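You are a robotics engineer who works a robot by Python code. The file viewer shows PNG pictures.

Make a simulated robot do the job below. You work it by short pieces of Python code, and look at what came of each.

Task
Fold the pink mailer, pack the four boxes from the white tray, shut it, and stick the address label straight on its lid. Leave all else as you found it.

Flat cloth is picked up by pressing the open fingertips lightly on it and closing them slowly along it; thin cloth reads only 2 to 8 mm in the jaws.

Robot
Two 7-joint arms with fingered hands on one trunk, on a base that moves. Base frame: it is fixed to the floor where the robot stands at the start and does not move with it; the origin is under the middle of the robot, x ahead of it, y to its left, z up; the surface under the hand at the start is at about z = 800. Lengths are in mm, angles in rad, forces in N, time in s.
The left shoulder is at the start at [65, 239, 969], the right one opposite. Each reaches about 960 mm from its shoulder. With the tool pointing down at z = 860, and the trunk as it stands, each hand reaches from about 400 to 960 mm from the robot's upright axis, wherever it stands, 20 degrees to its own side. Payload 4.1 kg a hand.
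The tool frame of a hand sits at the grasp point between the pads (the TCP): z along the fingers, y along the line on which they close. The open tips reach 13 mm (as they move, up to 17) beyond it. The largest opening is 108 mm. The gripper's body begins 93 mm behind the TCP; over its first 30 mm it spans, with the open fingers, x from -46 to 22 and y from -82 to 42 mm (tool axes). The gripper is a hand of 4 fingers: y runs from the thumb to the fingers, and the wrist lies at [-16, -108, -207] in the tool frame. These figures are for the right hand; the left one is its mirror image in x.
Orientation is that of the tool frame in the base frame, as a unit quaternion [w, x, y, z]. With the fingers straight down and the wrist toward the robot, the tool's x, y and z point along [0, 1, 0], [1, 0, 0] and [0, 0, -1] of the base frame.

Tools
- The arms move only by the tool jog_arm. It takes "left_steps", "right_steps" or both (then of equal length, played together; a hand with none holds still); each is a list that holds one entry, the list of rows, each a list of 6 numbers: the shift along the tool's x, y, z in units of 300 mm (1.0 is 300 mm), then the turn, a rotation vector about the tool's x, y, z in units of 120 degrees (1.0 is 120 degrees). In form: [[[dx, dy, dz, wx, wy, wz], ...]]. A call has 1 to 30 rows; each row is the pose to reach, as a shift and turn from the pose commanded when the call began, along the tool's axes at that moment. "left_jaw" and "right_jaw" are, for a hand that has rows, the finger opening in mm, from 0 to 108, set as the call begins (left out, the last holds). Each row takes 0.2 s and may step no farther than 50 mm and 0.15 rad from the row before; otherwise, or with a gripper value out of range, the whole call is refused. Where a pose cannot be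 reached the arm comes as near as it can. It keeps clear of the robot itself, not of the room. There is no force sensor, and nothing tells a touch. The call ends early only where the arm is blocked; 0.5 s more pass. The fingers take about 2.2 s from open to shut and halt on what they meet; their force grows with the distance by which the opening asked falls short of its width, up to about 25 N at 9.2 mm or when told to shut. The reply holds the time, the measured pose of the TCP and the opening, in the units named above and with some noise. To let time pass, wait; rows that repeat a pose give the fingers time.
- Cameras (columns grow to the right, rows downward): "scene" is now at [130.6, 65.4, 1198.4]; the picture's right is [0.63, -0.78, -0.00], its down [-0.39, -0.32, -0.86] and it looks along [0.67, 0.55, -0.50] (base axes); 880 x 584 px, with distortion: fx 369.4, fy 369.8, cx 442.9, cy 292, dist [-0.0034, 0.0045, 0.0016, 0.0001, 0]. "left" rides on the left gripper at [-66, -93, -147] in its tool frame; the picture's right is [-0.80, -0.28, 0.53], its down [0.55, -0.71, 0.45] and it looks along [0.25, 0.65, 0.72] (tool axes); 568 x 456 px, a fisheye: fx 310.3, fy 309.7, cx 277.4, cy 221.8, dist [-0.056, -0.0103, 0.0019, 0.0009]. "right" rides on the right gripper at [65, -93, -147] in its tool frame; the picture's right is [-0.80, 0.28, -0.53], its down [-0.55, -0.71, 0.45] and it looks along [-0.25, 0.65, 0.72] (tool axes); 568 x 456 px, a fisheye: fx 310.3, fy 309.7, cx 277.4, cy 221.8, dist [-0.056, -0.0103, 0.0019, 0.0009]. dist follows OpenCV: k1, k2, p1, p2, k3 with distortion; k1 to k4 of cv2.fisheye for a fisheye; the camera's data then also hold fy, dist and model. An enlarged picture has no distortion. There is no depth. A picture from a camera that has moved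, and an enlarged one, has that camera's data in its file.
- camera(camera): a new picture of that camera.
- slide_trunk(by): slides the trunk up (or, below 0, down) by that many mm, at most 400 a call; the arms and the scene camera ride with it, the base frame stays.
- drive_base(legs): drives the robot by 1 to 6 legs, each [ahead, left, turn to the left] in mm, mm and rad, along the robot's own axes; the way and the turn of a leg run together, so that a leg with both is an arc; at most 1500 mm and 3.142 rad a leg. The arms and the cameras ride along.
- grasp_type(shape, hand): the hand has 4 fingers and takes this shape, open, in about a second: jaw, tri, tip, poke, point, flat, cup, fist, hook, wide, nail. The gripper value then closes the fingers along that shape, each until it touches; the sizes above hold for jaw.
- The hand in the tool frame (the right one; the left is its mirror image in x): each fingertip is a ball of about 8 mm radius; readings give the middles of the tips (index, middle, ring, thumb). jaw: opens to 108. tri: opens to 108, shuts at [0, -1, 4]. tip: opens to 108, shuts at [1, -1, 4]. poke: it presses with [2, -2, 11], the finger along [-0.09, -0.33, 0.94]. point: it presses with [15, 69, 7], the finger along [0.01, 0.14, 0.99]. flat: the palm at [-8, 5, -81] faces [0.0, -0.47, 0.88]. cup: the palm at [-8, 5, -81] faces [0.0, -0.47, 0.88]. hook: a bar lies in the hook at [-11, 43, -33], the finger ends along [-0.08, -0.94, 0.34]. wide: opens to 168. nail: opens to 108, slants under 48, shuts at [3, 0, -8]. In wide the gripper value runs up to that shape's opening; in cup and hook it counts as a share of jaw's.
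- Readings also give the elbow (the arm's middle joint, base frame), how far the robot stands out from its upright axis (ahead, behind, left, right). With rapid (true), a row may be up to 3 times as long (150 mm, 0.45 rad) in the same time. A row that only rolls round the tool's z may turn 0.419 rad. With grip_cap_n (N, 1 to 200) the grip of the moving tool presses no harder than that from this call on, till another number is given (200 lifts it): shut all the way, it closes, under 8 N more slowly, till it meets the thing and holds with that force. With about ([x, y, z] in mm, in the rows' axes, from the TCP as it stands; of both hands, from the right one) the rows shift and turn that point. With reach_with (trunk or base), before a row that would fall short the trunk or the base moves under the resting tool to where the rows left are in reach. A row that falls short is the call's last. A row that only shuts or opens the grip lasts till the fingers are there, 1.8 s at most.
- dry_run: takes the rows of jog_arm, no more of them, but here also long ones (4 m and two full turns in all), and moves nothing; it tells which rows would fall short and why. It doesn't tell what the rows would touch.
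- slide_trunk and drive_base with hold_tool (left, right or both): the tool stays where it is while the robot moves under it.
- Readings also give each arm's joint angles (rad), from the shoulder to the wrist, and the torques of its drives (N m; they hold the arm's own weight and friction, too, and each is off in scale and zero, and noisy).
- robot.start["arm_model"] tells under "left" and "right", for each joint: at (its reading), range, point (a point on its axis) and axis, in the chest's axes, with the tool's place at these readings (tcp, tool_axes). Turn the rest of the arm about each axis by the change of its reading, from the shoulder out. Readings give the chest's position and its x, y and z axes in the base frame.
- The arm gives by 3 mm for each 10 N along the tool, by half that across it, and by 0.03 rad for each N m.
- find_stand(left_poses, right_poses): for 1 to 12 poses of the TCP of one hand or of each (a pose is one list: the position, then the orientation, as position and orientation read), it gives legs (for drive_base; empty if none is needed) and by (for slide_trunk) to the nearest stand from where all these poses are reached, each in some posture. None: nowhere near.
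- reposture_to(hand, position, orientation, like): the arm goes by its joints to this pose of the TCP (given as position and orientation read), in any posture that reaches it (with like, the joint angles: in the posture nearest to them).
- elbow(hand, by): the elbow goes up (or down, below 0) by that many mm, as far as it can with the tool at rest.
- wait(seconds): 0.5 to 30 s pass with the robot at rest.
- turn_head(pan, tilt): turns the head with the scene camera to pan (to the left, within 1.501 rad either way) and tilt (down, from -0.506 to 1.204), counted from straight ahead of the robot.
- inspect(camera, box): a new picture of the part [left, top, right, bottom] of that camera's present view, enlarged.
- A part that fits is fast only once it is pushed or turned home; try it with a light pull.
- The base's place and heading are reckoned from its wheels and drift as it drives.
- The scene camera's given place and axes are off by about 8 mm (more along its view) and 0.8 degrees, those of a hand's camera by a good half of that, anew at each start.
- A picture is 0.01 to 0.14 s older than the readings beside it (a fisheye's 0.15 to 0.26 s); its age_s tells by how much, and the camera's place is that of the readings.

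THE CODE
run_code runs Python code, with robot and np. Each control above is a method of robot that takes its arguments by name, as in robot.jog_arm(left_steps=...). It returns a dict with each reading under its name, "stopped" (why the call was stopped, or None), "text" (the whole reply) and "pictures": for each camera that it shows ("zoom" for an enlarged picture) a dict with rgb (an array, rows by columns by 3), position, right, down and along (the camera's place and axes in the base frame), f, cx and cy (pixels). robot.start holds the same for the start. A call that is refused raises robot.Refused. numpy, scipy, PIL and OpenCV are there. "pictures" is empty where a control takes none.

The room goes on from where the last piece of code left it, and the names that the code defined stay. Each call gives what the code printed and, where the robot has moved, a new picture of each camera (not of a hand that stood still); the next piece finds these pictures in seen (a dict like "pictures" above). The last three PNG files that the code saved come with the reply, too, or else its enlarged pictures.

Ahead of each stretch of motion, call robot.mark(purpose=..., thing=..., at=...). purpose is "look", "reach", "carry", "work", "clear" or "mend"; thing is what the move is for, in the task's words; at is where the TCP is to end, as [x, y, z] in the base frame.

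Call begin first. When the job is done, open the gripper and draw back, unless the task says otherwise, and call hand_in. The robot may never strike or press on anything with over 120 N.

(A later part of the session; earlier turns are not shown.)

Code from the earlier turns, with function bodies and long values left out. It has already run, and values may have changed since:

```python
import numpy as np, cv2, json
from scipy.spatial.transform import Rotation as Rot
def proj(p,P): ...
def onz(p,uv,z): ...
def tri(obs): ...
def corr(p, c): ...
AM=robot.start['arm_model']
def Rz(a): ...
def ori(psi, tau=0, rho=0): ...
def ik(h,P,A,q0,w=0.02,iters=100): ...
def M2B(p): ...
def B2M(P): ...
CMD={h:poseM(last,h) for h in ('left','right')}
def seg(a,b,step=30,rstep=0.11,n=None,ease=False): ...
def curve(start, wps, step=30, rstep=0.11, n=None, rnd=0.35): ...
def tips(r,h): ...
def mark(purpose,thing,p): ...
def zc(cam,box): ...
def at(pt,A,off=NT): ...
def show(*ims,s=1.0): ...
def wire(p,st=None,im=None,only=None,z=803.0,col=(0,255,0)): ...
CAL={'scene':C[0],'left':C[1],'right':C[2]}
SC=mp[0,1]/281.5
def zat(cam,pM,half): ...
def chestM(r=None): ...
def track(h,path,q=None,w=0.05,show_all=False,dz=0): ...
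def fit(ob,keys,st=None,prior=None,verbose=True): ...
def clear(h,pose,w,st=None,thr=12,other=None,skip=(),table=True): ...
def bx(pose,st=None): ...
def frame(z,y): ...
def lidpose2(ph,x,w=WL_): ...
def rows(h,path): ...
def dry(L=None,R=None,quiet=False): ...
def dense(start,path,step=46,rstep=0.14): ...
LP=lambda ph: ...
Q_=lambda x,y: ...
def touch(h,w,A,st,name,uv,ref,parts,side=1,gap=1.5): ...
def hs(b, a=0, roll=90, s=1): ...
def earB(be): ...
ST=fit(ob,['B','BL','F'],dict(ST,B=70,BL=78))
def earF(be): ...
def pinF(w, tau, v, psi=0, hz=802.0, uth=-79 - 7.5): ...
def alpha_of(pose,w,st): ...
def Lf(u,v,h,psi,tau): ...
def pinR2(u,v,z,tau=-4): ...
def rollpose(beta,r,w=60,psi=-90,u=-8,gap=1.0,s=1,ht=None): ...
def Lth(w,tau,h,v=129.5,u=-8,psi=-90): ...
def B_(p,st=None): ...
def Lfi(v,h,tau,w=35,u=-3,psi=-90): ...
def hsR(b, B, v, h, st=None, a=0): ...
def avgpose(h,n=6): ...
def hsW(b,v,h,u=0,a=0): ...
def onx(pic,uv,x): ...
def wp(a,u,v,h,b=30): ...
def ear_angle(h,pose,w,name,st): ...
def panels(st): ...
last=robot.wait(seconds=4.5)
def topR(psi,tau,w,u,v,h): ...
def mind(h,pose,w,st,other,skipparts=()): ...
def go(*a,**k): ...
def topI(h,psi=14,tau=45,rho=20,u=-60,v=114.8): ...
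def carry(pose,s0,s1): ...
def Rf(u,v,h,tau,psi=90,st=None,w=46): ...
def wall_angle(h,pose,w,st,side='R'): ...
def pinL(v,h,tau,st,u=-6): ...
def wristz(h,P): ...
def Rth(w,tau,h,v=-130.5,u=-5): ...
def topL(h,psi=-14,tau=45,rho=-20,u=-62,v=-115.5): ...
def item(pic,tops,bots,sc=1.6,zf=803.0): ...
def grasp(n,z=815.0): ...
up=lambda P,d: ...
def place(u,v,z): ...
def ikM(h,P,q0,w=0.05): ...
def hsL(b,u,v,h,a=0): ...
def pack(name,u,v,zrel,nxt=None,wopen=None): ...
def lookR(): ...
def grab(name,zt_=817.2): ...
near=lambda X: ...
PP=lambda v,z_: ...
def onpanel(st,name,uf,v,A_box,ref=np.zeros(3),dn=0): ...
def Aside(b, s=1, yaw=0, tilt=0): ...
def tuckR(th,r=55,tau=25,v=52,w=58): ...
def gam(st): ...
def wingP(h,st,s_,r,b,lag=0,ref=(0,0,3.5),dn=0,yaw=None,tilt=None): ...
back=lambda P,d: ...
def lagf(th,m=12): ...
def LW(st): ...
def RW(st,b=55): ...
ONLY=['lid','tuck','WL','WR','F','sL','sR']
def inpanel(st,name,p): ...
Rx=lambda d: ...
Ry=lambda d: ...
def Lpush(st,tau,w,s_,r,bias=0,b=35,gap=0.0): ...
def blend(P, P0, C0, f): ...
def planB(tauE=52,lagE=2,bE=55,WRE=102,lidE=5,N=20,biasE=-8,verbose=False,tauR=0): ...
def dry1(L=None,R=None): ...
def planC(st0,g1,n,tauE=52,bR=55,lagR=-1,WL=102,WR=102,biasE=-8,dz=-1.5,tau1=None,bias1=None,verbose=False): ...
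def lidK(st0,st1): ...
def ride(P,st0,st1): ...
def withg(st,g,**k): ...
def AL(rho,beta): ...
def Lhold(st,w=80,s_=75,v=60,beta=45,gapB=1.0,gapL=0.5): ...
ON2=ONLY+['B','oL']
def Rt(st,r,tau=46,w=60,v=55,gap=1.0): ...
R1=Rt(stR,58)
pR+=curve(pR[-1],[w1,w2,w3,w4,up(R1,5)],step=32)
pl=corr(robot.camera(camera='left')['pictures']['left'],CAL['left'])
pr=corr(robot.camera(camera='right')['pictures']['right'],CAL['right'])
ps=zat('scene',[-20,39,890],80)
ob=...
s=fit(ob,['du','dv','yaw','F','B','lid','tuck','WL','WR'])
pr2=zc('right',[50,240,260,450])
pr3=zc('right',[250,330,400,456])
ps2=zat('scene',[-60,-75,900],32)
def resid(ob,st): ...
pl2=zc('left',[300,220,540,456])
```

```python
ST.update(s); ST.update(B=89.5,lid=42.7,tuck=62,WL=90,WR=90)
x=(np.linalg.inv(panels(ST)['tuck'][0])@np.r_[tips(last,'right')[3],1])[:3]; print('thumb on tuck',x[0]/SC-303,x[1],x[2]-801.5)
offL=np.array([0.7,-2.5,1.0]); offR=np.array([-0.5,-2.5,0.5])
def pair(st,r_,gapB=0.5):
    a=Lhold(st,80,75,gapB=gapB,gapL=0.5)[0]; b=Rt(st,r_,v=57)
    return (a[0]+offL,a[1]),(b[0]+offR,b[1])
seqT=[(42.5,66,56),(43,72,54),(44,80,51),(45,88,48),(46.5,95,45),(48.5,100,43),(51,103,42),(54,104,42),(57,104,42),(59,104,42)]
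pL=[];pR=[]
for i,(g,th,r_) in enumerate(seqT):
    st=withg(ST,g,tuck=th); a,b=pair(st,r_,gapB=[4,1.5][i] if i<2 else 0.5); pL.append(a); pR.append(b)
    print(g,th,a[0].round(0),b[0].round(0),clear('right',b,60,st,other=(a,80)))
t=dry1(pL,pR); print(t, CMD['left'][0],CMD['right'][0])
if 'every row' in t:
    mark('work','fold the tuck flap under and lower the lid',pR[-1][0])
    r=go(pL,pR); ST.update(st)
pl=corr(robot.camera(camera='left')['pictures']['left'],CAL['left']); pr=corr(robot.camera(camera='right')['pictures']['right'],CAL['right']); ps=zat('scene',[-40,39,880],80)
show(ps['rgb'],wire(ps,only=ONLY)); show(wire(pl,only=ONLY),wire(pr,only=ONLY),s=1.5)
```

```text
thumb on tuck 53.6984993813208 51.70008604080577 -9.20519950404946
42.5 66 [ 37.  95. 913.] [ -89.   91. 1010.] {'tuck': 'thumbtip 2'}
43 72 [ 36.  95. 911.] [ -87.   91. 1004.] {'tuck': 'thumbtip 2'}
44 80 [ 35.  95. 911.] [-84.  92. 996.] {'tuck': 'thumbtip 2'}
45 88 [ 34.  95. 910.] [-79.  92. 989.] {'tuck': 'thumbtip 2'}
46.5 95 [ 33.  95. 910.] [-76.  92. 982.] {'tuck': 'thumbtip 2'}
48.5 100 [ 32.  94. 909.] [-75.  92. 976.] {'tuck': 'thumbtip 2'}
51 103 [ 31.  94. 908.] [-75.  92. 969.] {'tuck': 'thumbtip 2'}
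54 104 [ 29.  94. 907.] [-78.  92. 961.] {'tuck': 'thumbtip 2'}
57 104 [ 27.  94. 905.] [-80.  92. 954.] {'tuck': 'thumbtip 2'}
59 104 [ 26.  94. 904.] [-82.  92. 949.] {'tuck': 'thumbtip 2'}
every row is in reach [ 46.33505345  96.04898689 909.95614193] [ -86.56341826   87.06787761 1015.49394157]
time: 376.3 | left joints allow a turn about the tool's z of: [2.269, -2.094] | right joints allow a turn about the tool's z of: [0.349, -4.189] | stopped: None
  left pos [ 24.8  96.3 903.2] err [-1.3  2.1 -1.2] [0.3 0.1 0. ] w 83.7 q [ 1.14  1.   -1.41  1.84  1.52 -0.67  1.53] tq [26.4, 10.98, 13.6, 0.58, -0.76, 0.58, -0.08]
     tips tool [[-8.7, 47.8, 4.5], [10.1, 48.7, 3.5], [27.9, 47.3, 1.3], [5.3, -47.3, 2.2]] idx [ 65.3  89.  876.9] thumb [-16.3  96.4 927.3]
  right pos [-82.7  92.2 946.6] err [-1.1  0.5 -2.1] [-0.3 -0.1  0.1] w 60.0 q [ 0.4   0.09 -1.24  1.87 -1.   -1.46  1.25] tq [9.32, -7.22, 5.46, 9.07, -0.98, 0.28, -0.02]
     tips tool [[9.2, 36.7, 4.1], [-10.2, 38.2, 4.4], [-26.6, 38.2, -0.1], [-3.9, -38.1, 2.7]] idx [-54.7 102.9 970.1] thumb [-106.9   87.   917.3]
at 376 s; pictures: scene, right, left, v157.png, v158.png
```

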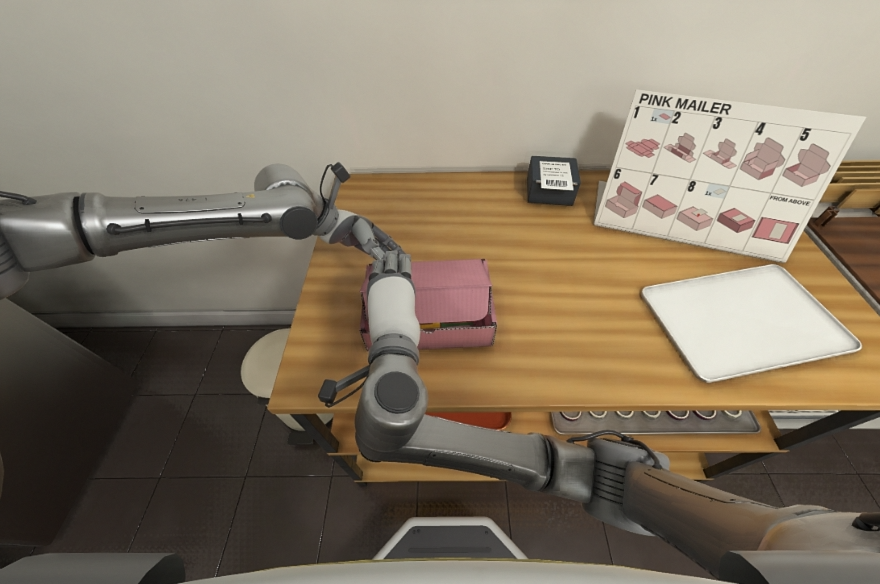

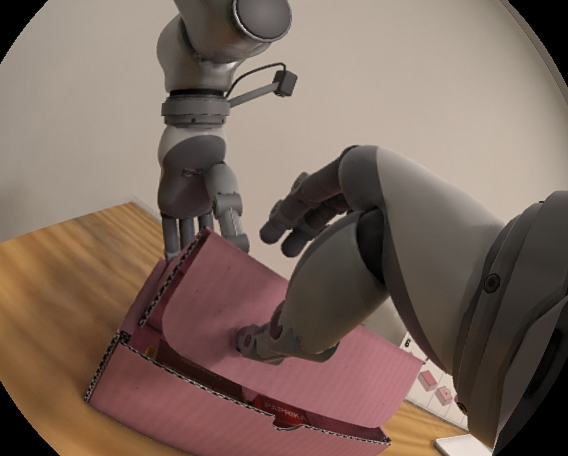

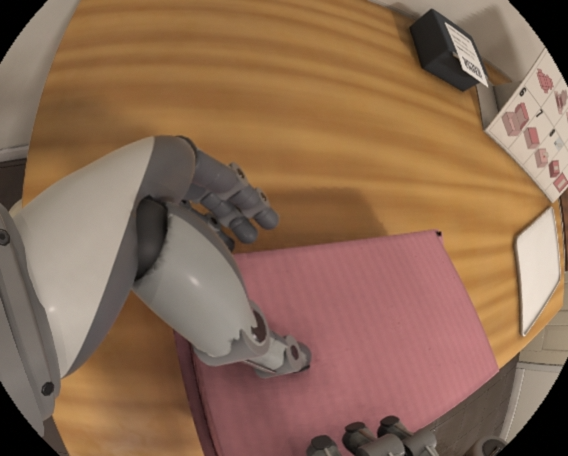

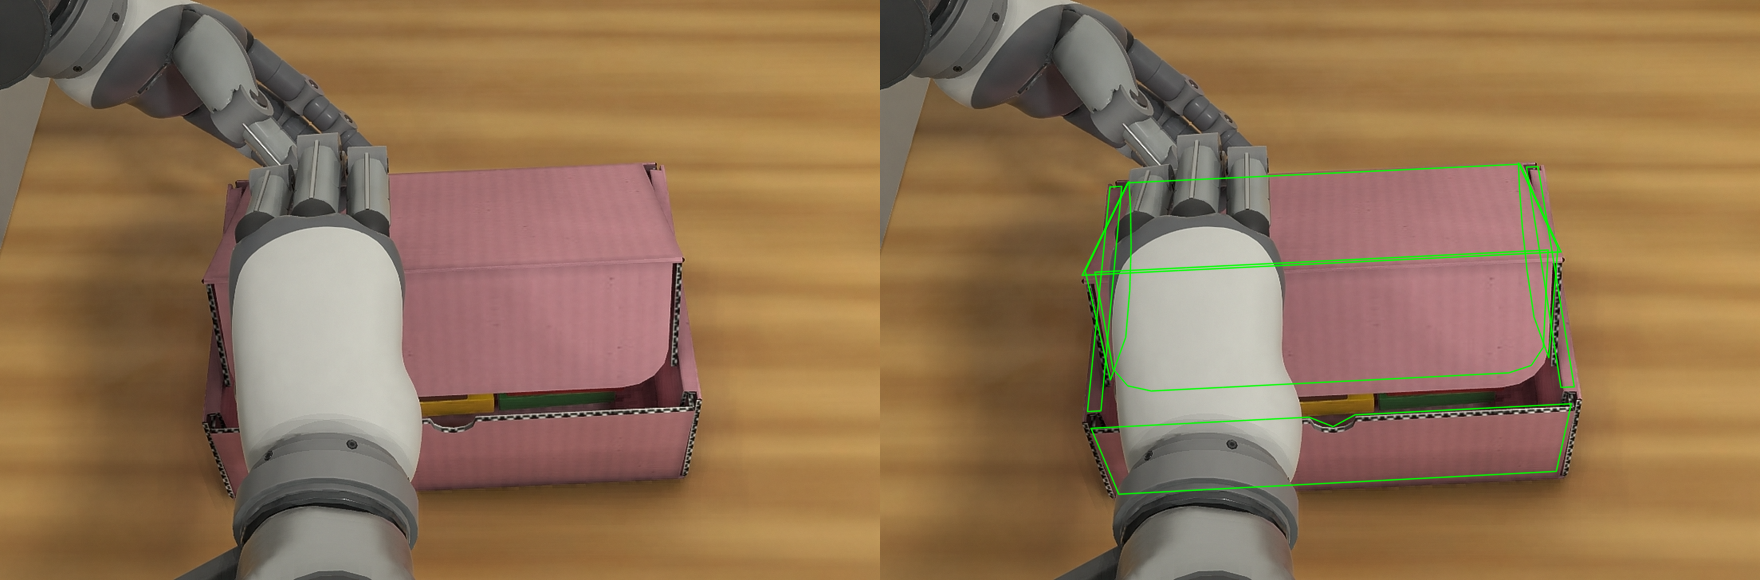

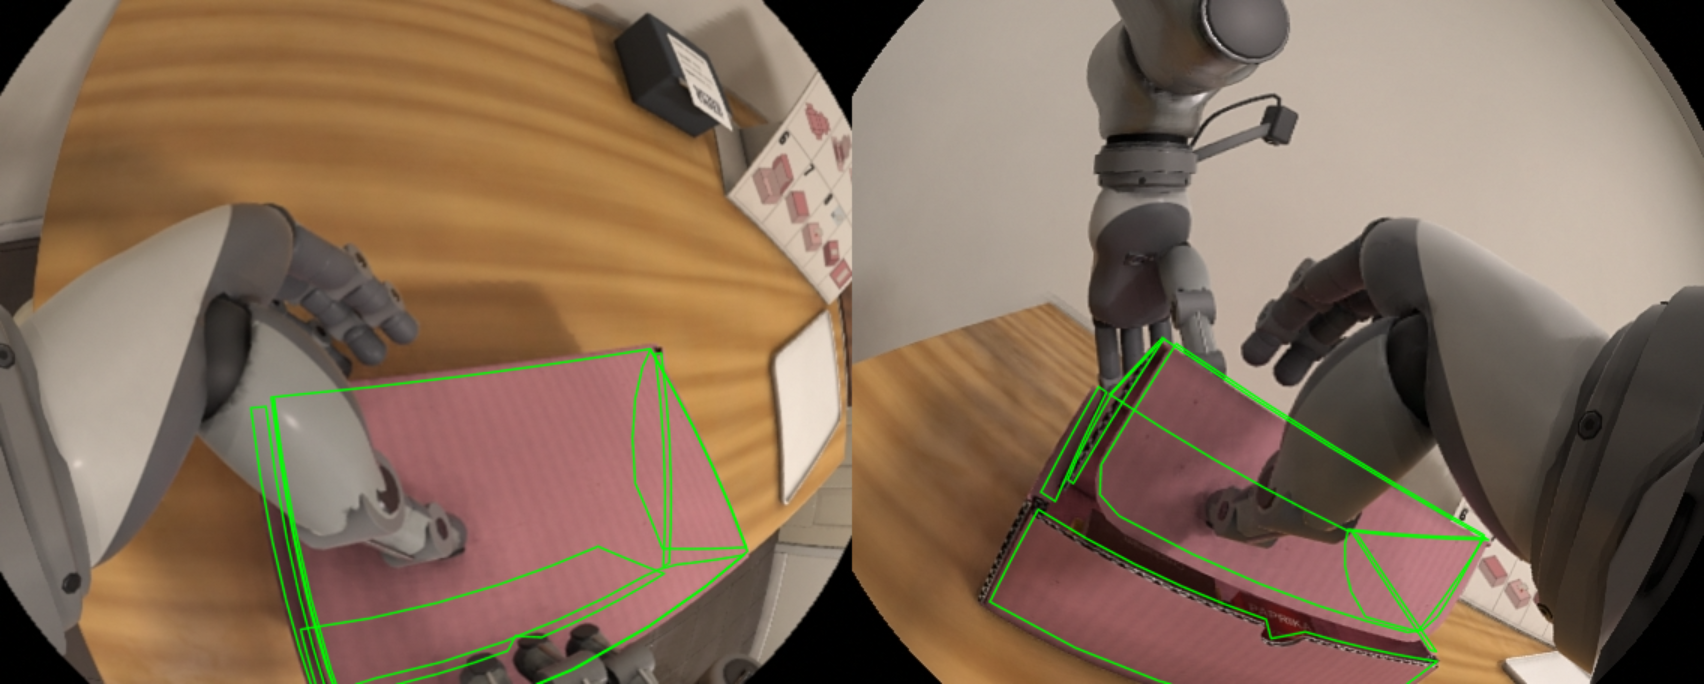

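```python
ST['du']-=1
pL=[];pR=[]
for g in (62,65,67.5,69.5):
    st=withg(ST,g,tuck=103); a,b=pair(st,41); pL.append(a); pR.append(b)
    print(g,clear('right',b,60,st,other=(a,80)))
Rb=pR[-1]; Rend=(Rb[0]+[-38,-12,22],Rb[1]); pR+=seg(Rb,Rend,n=5,ease=True)
for g in (71,74,77.5,81,84,87,89,90.5,91.5):
    st=withg(ST,g,tuck=88); a=Lhold(st,80,75+(g-70)*0.3,gapB=0.5+min(2.5,(g-70)*0.3),gapL=0)[0]; pL.append((a[0]+offL,a[1]))
    print(g,a[0].round(0),clear('left',a,80,st,other=(Rend,60)))
t=dry1(pL,pR); print(t)
if 'every row' in t:
    mark('work','press the lid shut with its tuck inside the front wall',pL[-1][0])
    r=go(pL,pR); ST.update(st)
pl=corr(robot.camera(camera='left')['pictures']['left'],CAL['left']); pr=corr(robot.camera(camera='right')['pictures']['right'],CAL['right']); ps=zat('scene',[-40,39,870],75)
show(ps['rgb'],wire(ps,only=ONLY)); show(wire(pl,only=ONLY),wire(pr,only=ONLY),s=1.5)
```

```text
62 {'tuck': 'thumbtip 2'}
65 {'tuck': 'thumbtip 2'}
67.5 {'tuck': 'thumbtip 2'}
69.5 {'F': 'thumbtip 8', 'tuck': 'thumbtip 2', 'HAND': 'indextip-thumb 26'}
71 [ 19.  96. 896.] {'B': 'ringtip 1', 'lid': 'thumbtip 0'}
74 [ 17.  96. 896.] {'B': 'ringtip 2', 'lid': 'thumbtip -0'}
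77.5 [ 15.  96. 895.] {'B': 'ringtip 3', 'lid': 'thumbtip -0'}
81 [ 13.  96. 894.] {'B': 'ringtip 3', 'lid': 'thumbtip 0'}
84 [ 12.  96. 892.] {'B': 'ringtip 3', 'lid': 'thumbtip -0'}
87 [ 10.  96. 890.] {'B': 'ringtip 3', 'lid': 'thumbtip 0'}
89 [  9.  96. 889.] {'B': 'ringtip 3', 'lid': 'thumbtip -0'}
90.5 [  9.  96. 888.] {'B': 'ringtip 3', 'lid': 'thumbtip -0'}
91.5 [  8.  96. 888.] {'B': 'ringtip 3', 'lid': 'thumbtip -0'}
every row is in reach
time: 379.4 | left joints allow a turn about the tool's z of: [6.283, -2.793] | right joints allow a turn about the tool's z of: [0.524, -4.189] | stopped: None
  left pos [  5.3  95.4 888.4] err [-3.7  1.9 -0.3] [ 0.2  0.6 -0.3] w 82.4 q [ 0.75  1.01 -1.24  2.02  0.43 -0.57  1.93] tq [20.42, 11.23, 12.81, 2.43, -1.1, 0.35, -0.23]
     tips tool [[-8.7, 47.8, 4.5], [10.1, 48.7, 3.5], [27.9, 47.3, 1.3], [5.9, -50.1, 3.0]] idx [ 53.5  88.  885.1] thumb [-45.2  95.3 888.6]
  right pos [-125.2   83.1  943.1] err [ 0.5  3.6 -1.3] [-0.3 -0.1  0.2] w 59.5 q [ 0.33  0.12 -1.31  1.94 -1.07 -1.51  1.25] tq [7.3, -7.82, 3.53, 10.52, -1.35, 0.72, 0.17]
     tips tool [[9.2, 36.7, 4.1], [-10.2, 38.2, 4.4], [-26.6, 38.2, -0.1], [-3.9, -38.1, 2.7]] idx [-97.3  93.8 966.7] thumb [-149.4   77.8  913.8]
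at 379 s; pictures: scene, right, left, v159.png, v160.png
```

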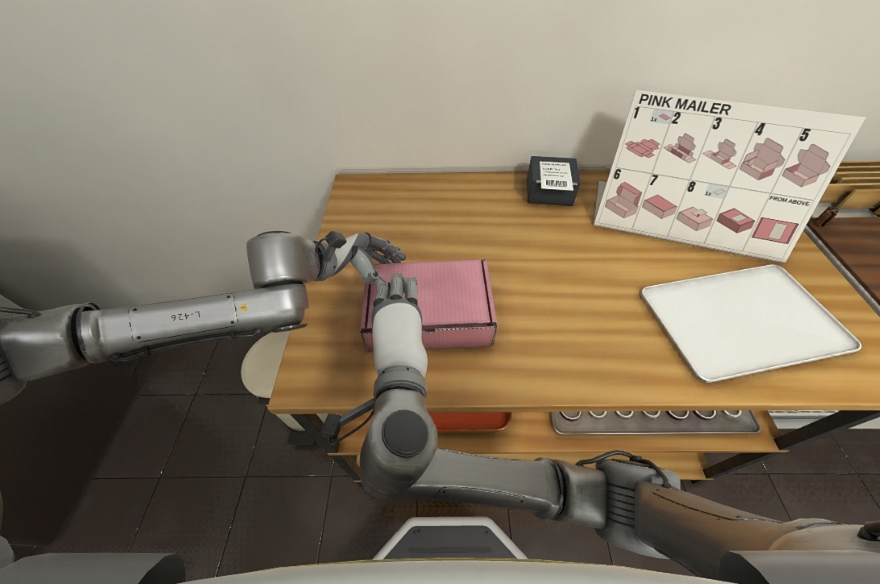

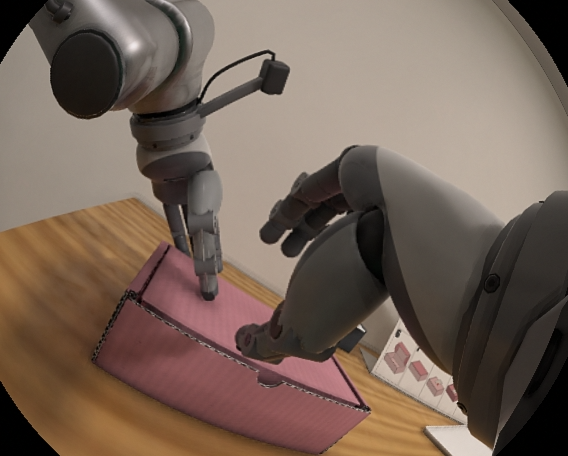

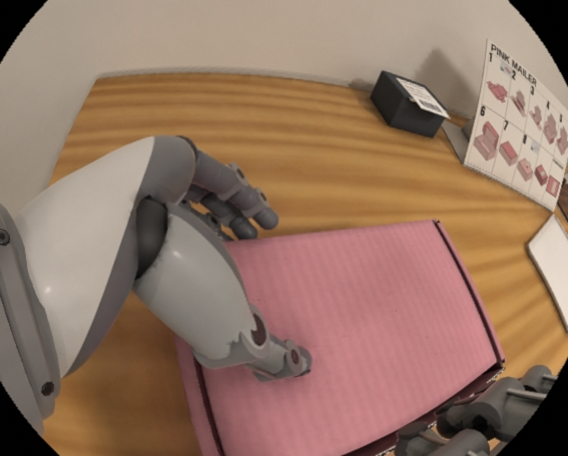

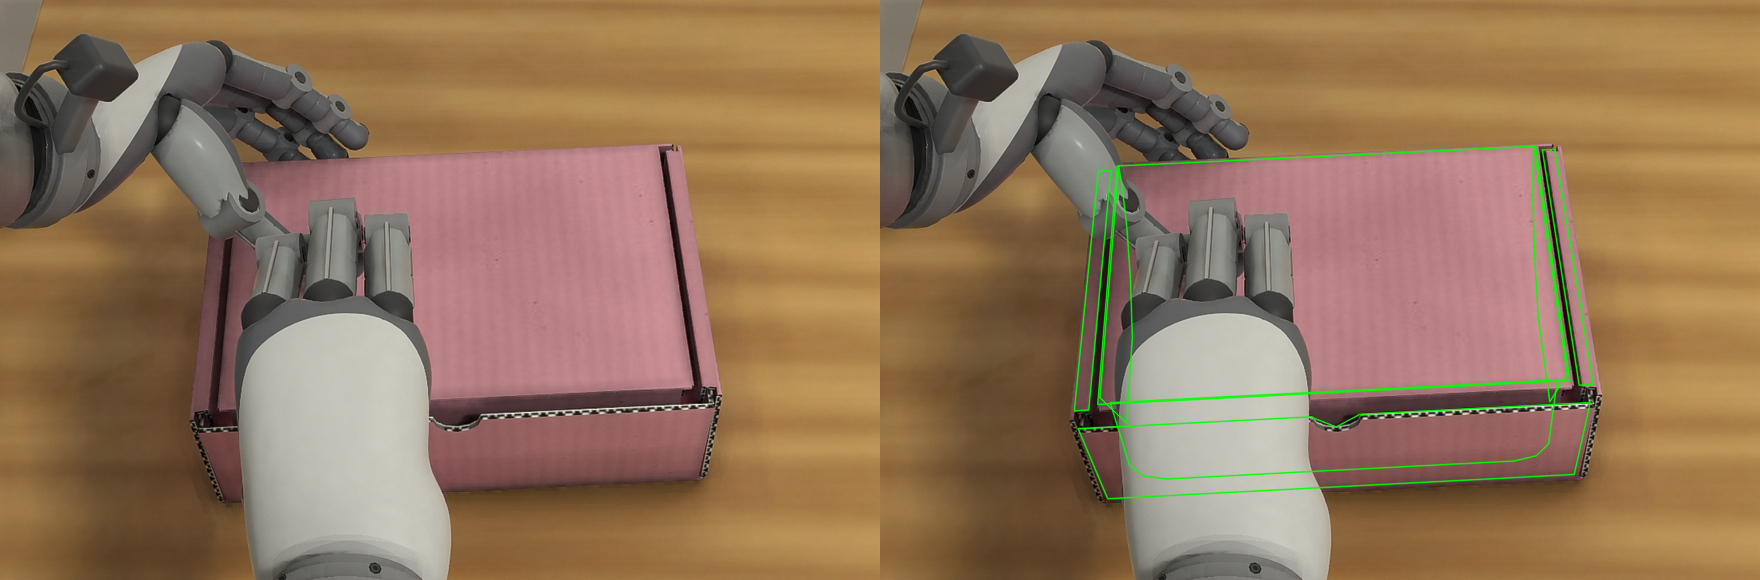

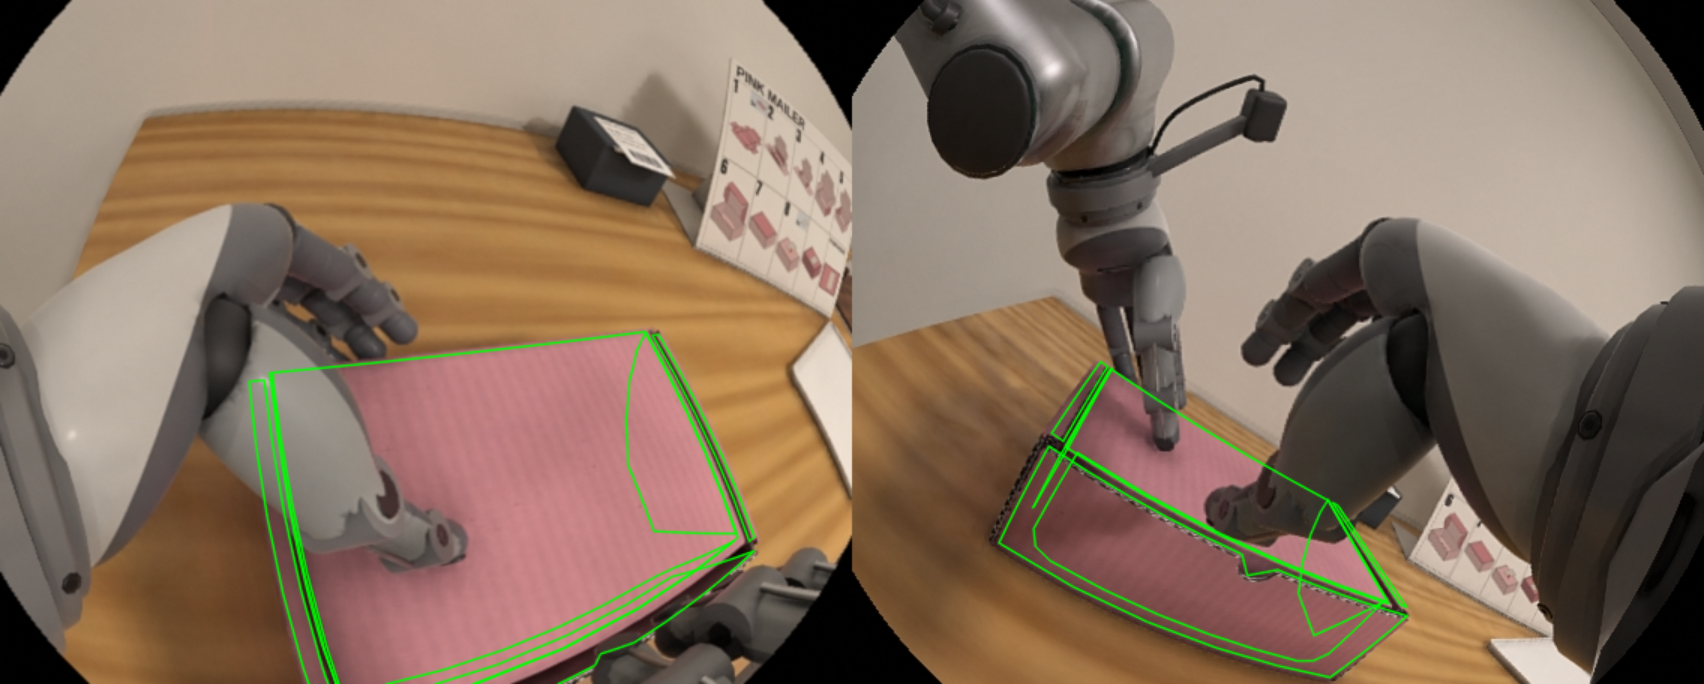

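```python
pr2=zc('right',[70,230,210,370]); pr3=zc('right',[290,340,400,456]); ps2=zat('scene',[-100,-75,870],22); pl2=zc('left',[420,310,540,430])
show(pr2['rgb'],pr3['rgb'],pl2['rgb']); 
pc=zc('scene',[660,170,820,260]); plab=zat('scene',[340,-280,875],26)
show(ps2['rgb'],plab['rgb']); show(pc['rgb'])
```

```text
at 379 s; pictures: v161.png, v162.png, v163.png
```

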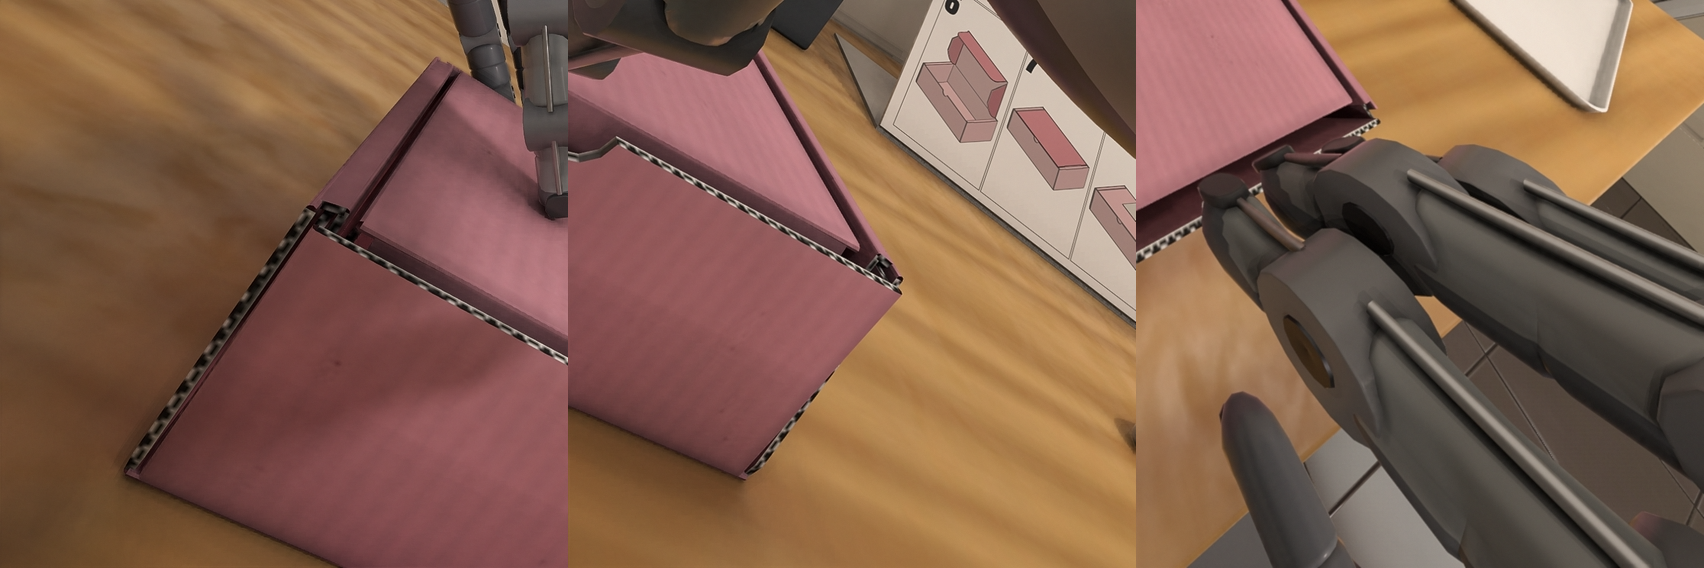

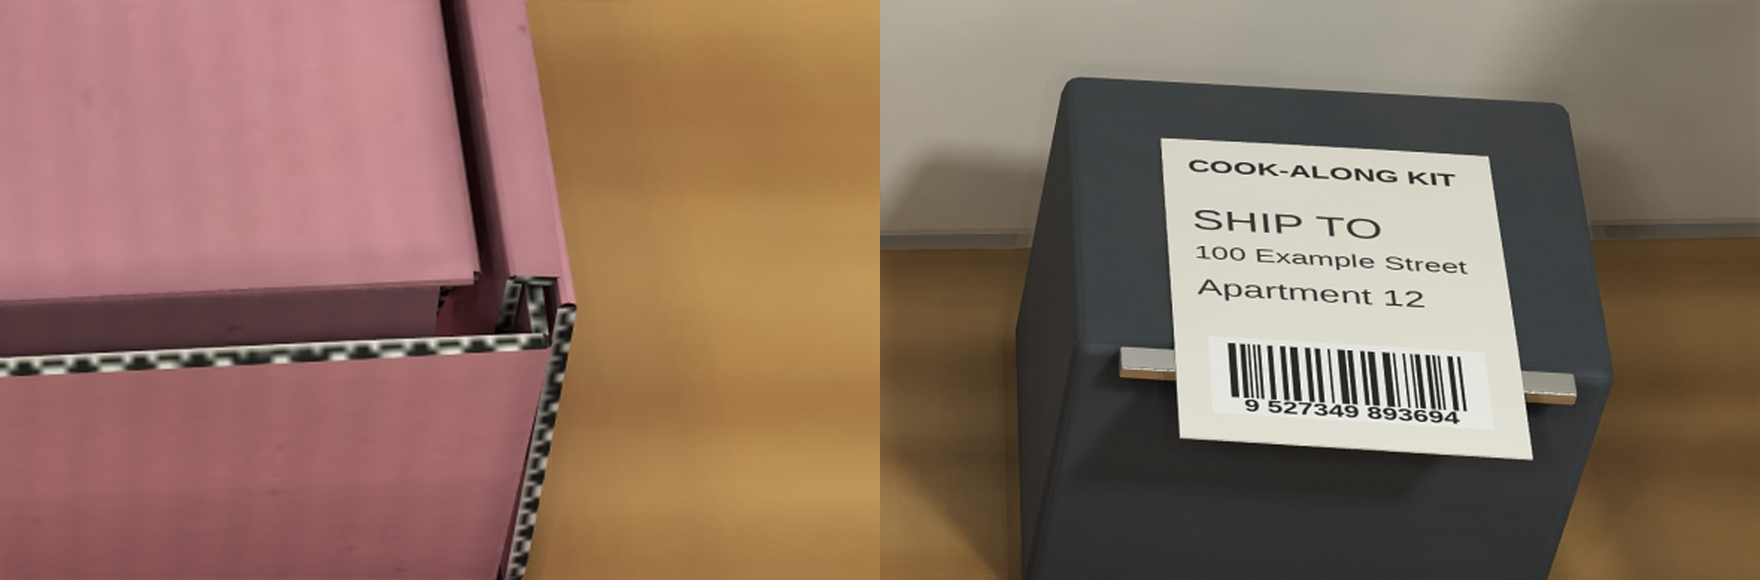

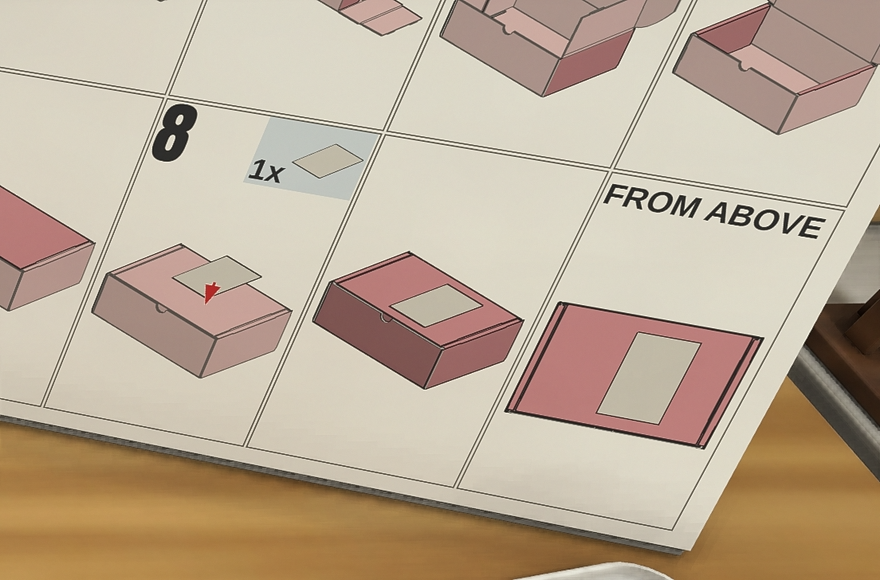

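```python
pc=zc('scene',[745,205,812,250]); show(pc['rgb'])
pc2=zc('scene',[668,200,762,245]); show(pc2['rgb'])
```

```text
at 379 s; pictures: v164.png, v165.png
```

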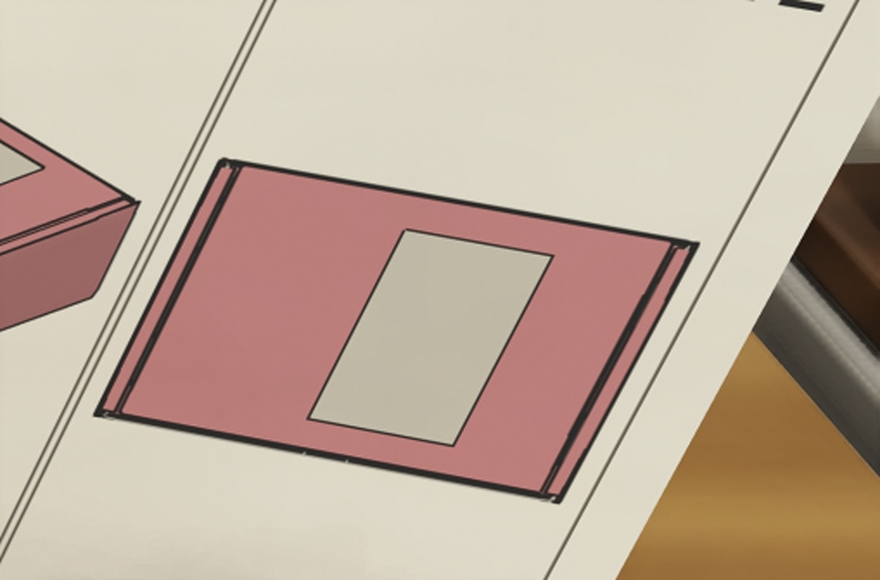

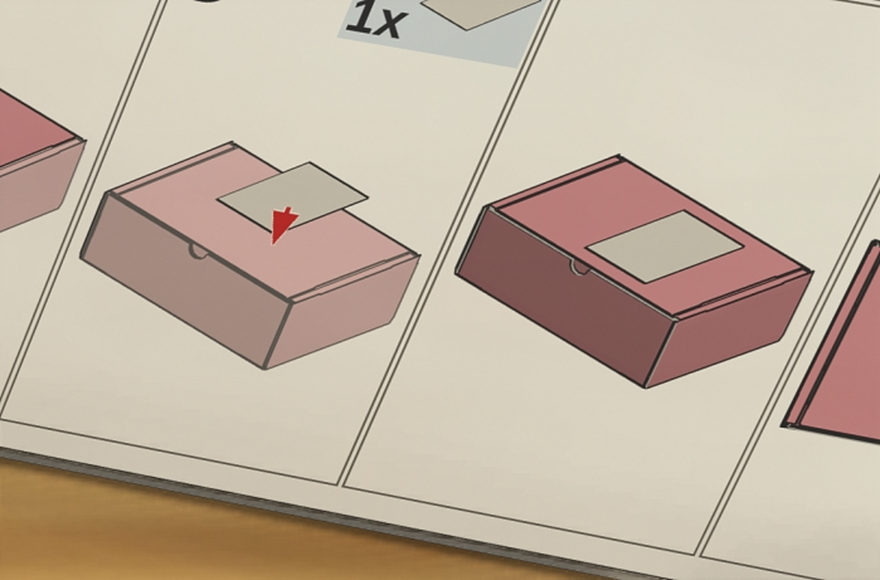

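```python
Hc=cv2.getPerspectiveTransform(np.float32([[220,158],[699,243],[558,503],[94,415]]),np.float32([[79,121],[79,-121],[-79,-121],[-79,121]]))
q=cv2.perspectiveTransform(np.float32([[[405,230],[553,256],[454,446],[308,418],[305,453],[347,461]]]),Hc)[0]; print(q.round(1),q[:4].mean(0))
cs=[(1180-880,438),(1532-880,459),(1489-880,156),(1161-880,139)]
for z in (872,875,878):
    X=np.array([B2M(onz(plab,c,z)) for c in cs]); print(z,X.round(1).tolist(),[round(float(np.linalg.norm(X[i]-X[(i+1)%4])),1) for i in range(4)])
pl2=zc('left',[360,55,460,145]); pl3=corr(robot.camera(camera='left')['pictures']['left'],CAL['left'])
show(pl2['rgb'])
for h in ('left','right'): print(AM[h]['range'])
```

```text
[[ 57.5  17. ]
 [ 57.8 -57.7]
 [-57.9 -58.4]
 [-57.6  17.4]
 [-77.8  10.2]
 [-77.9 -11.7]] [ -0.02895069 -20.42067   ]
872 [[291.3, -238.7, 872.0], [282.0, -314.4, 872.0], [397.1, -329.6, 872.0], [406.2, -253.5, 872.0]] [76.2, 116.2, 76.6, 115.9]
875 [[287.3, -237.5, 875.0], [278.0, -312.7, 875.0], [392.6, -327.9, 875.0], [401.6, -252.2, 875.0]] [75.8, 115.5, 76.2, 115.3]
878 [[283.3, -236.2, 878.0], [274.1, -311.1, 878.0], [388.0, -326.1, 878.0], [397.0, -250.8, 878.0]] [75.4, 114.9, 75.8, 114.7]
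[[-1.15192, 2.96706], [-0.40143, 2.56563], [-2.56563, 2.56563], [0.03491, 2.51327], [-2.86234, 2.86234], [-2.00713, 2.00713], [-3.00197, 3.00197]]
[[-1.15192, 2.96706], [-0.40143, 2.56563], [-2.56563, 2.56563], [0.03491, 2.51327], [-2.86234, 2.86234], [-2.00713, 2.00713], [-3.00197, 3.00197]]
at 379 s; pictures: v166.png
```

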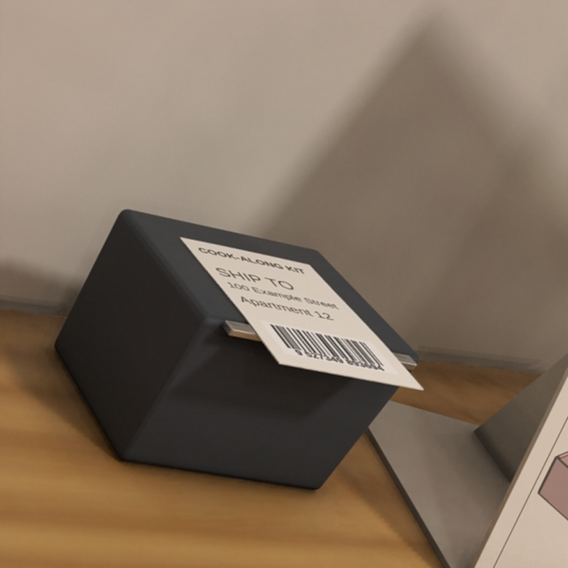

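```python
obsL=[(181,238),(423,389),(284,371),(315,263)]
cs=[(1180-880,438),(1532-880,459),(1489-880,156),(1161-880,139)]; cl=[(284,371),(423,389),(315,263),(181,238)]
LAB=[]
for a,b in zip(cs,cl):
    X,e=tri([(plab,a),(pl2,b)]); LAB.append(B2M(X)); print(B2M(X).round(1),np.round(e,1))
def palmup(yaw,p):
    y_,p_=np.radians([yaw,p]); return Rz(y_)@frame([np.cos(p_),0,-np.sin(p_)],[-np.sin(p_),0,-np.cos(p_)])
G=(np.array([292,-276,875.]),palmup(-7.3,5)); Pp=(np.array([-80,11,910.]),palmup(2.6,17))
c,Rc=chestM(); rng=np.random.default_rng(0)
for nm,P in (('grasp',G),('place',Pp)):
    sol=[]
    for i in range(40):
        q0=np.r_[0.7,0.5,-1,1.3,0,0,0]+rng.uniform(-1,1,7)*[0.5,0.4,0.6,0.5,2.6,1.6,2.8]
        q,e,m,el=ik('right',Rc.T@(P[0]-c),Rc.T@P[1],q0,w=0.05,iters=120)
        if e<1 and not any(np.abs(q-x[0]).max()<0.5 for x in sol): sol.append((q,m,c+Rc@el))
    print(nm,wristz('right',P).round(0))
    for q,m,el in sol: print('  ',q.round(2),round(m,2),el.round(0))
print(last['right_joint angles'])
```

```text
[ 284.4 -237.2  875.4] [1.4 1.4]
[ 278.6 -312.7  875.2] [0.5 0.5]
[ 387.6 -325.8  878.7] [0.4 0.4]
[ 400.2 -251.7  876.1] [0.2 0.2]
grasp [  99. -235. 1001.]
   [ 0.85 -0.18  0.96  1.11  2.84  0.83 -0.48] 0.03 [-231. -156.  991.]
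   [ 0.92  0.59 -1.14  1.12  0.33 -0.81 -1.89] 1.0 [-201. -383. 1062.]
   [ 1.26 -0.29  1.56  0.89 -0.84 -0.58  2.69] 0.11 [-185.  -88. 1097.]
   [ 1.18  0.66 -1.39  0.9  -2.37  0.63  1.08] 0.49 [-160. -379. 1154.]
place [-247.   19. 1074.]
   [ 0.   -0.32 -0.45  2.2   2.66  1.69  0.11] 0.09 [-494. -109.  877.]
   [ 1.4   0.41 -1.58  2.01 -2.43  1.54  1.94] 0.43 [-124. -267. 1195.]
   [ 1.46  0.42 -1.95  2.25  0.55 -1.52 -0.8 ] 0.26 [-123. -268. 1209.]
   [ 0.82  0.37 -1.41  2.19  0.22 -1.87 -1.47] 0.14 [-223. -310.  996.]
[0.333, 0.119, -1.312, 1.941, -1.07, -1.506, 1.251]
at 379 s; pictures: none, as the robot has not moved
```

```python
def Aroll(yaw,p,phi): return ori(yaw,90-p)@Rot.from_euler('z',-phi,degrees=True).as_matrix()
print(np.abs(Aroll(-7,5,180)-palmup(-7,5)).max())
LAB=np.array([[286,-237.3,875.5],[277.5,-312.6,875.5],[391,-327,875.5],[400.5,-252,875.5]])
def labgrasp(LAB,inset=10.5,side=-4,p=4):
    e=(LAB[2]+LAB[3]-LAB[0]-LAB[1]); yaw=np.degrees(np.arctan2(e[1],e[0])); R_=Rz(np.radians(yaw))
    return at((LAB[0]+LAB[1])/2+R_@[inset,side,0],palmup(yaw,p),np.array([0,0,3.5])),yaw
G,yawL=labgrasp(LAB); print(G[0],yawL)
pre=(G[0]-Rz(np.radians(yawL))@[48,0,-4],G[1])
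C=CMD['right']
wps=[(np.array([-100,-30,975.]),Aroll(0,36,35)),(np.array([10,-170,965.]),Aroll(-4,22,95)),(np.array([130,-250,915.]),Aroll(-7,10,155)),(pre[0]-Rz(np.radians(yawL))@[40,0,-4],Aroll(yawL,5,177)),pre]
pR=curve(C,wps,step=42,rstep=0.145,n=29)
print(max(np.linalg.norm(Rot.from_matrix(a[1].T@b[1]).as_rotvec()) for a,b in zip([C]+pR[:-1],pR)),max(np.linalg.norm(a[0]-b[0]) for a,b in zip([C]+pR[:-1],pR)))
for P in pR[::2]: print(P[0].round(0),wristz('right',P).round(0),clear('right',P,30,ST,thr=20,other=(CMD['left'],80)))
print(dry1(R=pR+[G])); q=track('right',pR+[G],show_all=False)
ret=curve(G,[(G[0]+[-25,3,45],palmup(yawL,0)),(np.array([60,-130,965.]),palmup(-2,8)),up(Pp,35),Pp],step=60,rstep=0.2)
print(dry1(R=pR[::2]+[G]+ret)); q=track('right',ret,q=q)
```

```text
1.5265566588595902e-16
[ 288.19571184 -279.80512441  875.74414766] -7.273426648718992
0.13264386191148153 22.869418043787903
[-123.   67.  948.] [-345.   35. 1012.] {}
[-115.   36.  957.] [-337.   -9. 1016.] {}
[-107.    0.  966.] [-325.  -61. 1024.] {}
[-92. -36. 972.] [-305. -112. 1032.] {}
[-69. -70. 972.] [-276. -155. 1039.] {}
[ -42. -104.  970.] [-243. -195. 1047.] {}
[ -15. -138.  967.] [-209. -232. 1057.] {}
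[  14. -168.  961.] [-175. -257. 1066.] {}
[  44. -192.  951.] [-143. -266. 1071.] {}
[  73. -212.  939.] [-112. -265. 1071.] {}
[ 101. -231.  927.] [ -85. -262. 1065.] {}
[ 130. -247.  915.] [ -58. -257. 1054.] {}
[ 164. -259.  900.] [ -27. -246. 1035.] {}
[ 198. -268.  886.] [   5. -235. 1013.] {}
[ 241. -274.  880.] [  45. -233. 1002.] {}
every row is in reach
max err 0.0 min margin 0.23 end q [ 1.02  0.67 -1.4   1.16  0.36 -0.75 -1.66] elbow [-190. -399. 1099.]
every row is in reach
max err 0.0 min margin 0.22 end q [ 1.24  0.45 -1.76  2.24  0.47 -1.67 -1.01] elbow [-143. -299. 1134.]
at 379 s; pictures: scene
```

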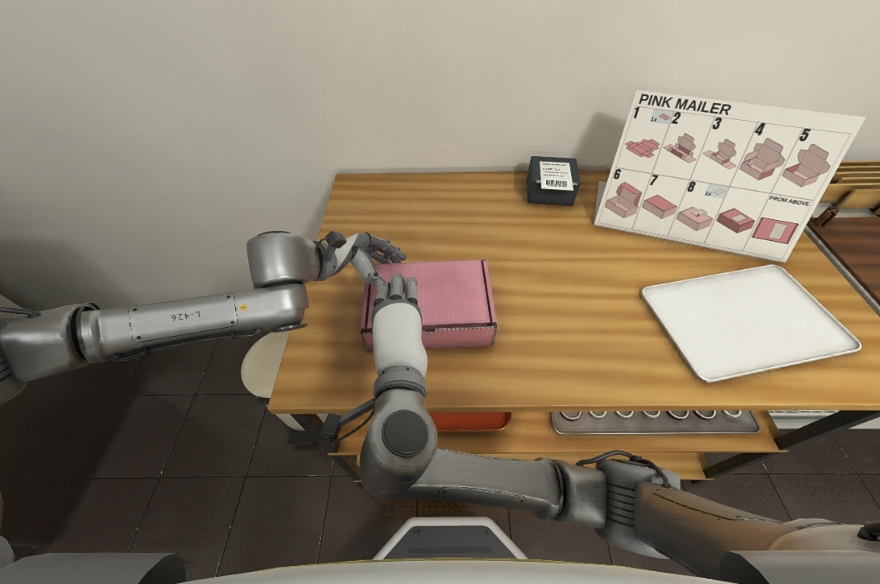

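```python
def Lfing(st,u,v,z,rho=28,beta=84,w=50):
    # middle fingertip's lowest point at box (u,v,z)
    A=Rz(np.radians(st['yaw']))@AL(rho,beta); p=bx((np.array([u,v,z+7.5]),np.eye(3)),st)[0]
    return at(p,A,np.array([10,w/2+8,4.]))
Lw=Lfing(ST,108,-12,932); CL=CMD['left']
lp=curve(CL,[(CL[0]+[10,0,30],CL[1]),(np.array([38,62,950.]),seg(CL,Lw,n=2)[0][1]),Lw],step=30,rstep=0.12); print(len(lp))
pL=[CL]*(29-len(lp))+lp
for P in lp: print(P[0].round(0),wristz('left',P).round(0),clear('left',P,80,ST,thr=20))
t=dry1(pL,pR); print(t)
print(dry1(L=lp+[Lfing(ST,52,-20,882),Lfing(ST,-48,-20,878)]))
```

```text
9
[ 15.  93. 905.] [ -84.  247. 1052.] {'B': 'ringtip 9', 'lid': 'ringtip 10'}
[ 22.  89. 923.] [ -70.  236. 1080.] {}
[ 27.  80. 932.] [ -52.  216. 1106.] {}
[ 33.  71. 941.] [ -32.  192. 1131.] {}
[ 38.  60. 948.] [ -12.  164. 1152.] {}
[ 41.  48. 953.] [   6.  133. 1168.] {}
[ 44.  36. 956.] [  22.  103. 1179.] {}
[ 47.  26. 958.] [  36.   77. 1186.] {}
[ 48.  18. 959.] [  47.   55. 1190.] {}
every row is in reach
every row is in reach
at 379 s; pictures: scene
```

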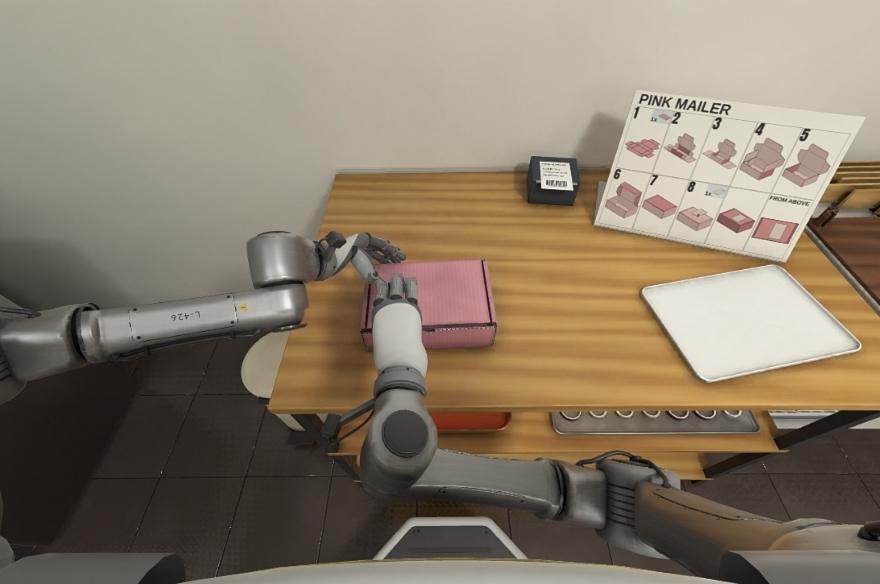

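```python
mark('reach','address label',G[0])
r=go(pL,pR,rj=28)
pr=corr(robot.camera(camera='right')['pictures']['right'],CAL['right']); pl=corr(robot.camera(camera='left')['pictures']['left'],CAL['left'])
ps=zat('scene',[-40,39,870],75); prl=zat('right',[320,-280,875],85)
def poly(p,X,im=None,col=(0,255,0)):
    im=p['rgb'].copy() if im is None else im
    X=np.array(list(X)+[X[0]],float); X=np.vstack([np.linspace(a,b,6) for a,b in zip(X[:-1],X[1:])]); uv=proj(p,np.array([M2B(x) for x in X]))
    cv2.polylines(im,[np.round(uv*16).astype(np.int32)],False,col,1,cv2.LINE_AA,4); return im
show(ps['rgb'],wire(ps,only=ONLY)); show(prl['rgb'],poly(prl,LAB))
```

```text
time: 386.3 | left joints allow a turn about the tool's z of: [2.094, -1.571] | right joints allow a turn about the tool's z of: [4.189, -2.793] | stopped: None
  left pos [ 46.4  18.2 956.7] err [-2.   0.4 -2.7] [ 0.3 -0.1  0.2] w 80.8 q [ 1.51  0.67 -1.52  1.7   1.43 -1.2   1.47] tq [31.46, 8.52, 14.62, -0.57, -1.13, 0.49, 0.25]
     tips tool [[-8.7, 47.8, 4.5], [10.1, 48.7, 3.5], [27.9, 47.3, 1.3], [4.7, -47.2, 3.0]] idx [ 87.4  11.2 931.2] thumb [  2.9  20.3 975.7]
  right pos [ 239.2 -274.9  879.9] err [-1.4 -1.2  0.2] [ 0.  -0.4 -0.1] w 29.0 q [ 1.4   0.77 -2.16  1.43  0.26 -0.69 -0.92] tq [20.99, 11.37, 8.07, -3.05, -0.55, -0.89, 0.0]
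     tips tool [[9.2, 21.9, 4.3], [-10.1, 21.8, 4.0], [-26.8, 22.2, 0.9], [-0.6, -23.0, 2.9]] idx [ 240.9 -284.4  857.8] thumb [ 243.6 -274.9  902.7]
at 386 s; pictures: scene, right, left, v167.png, v168.png
```

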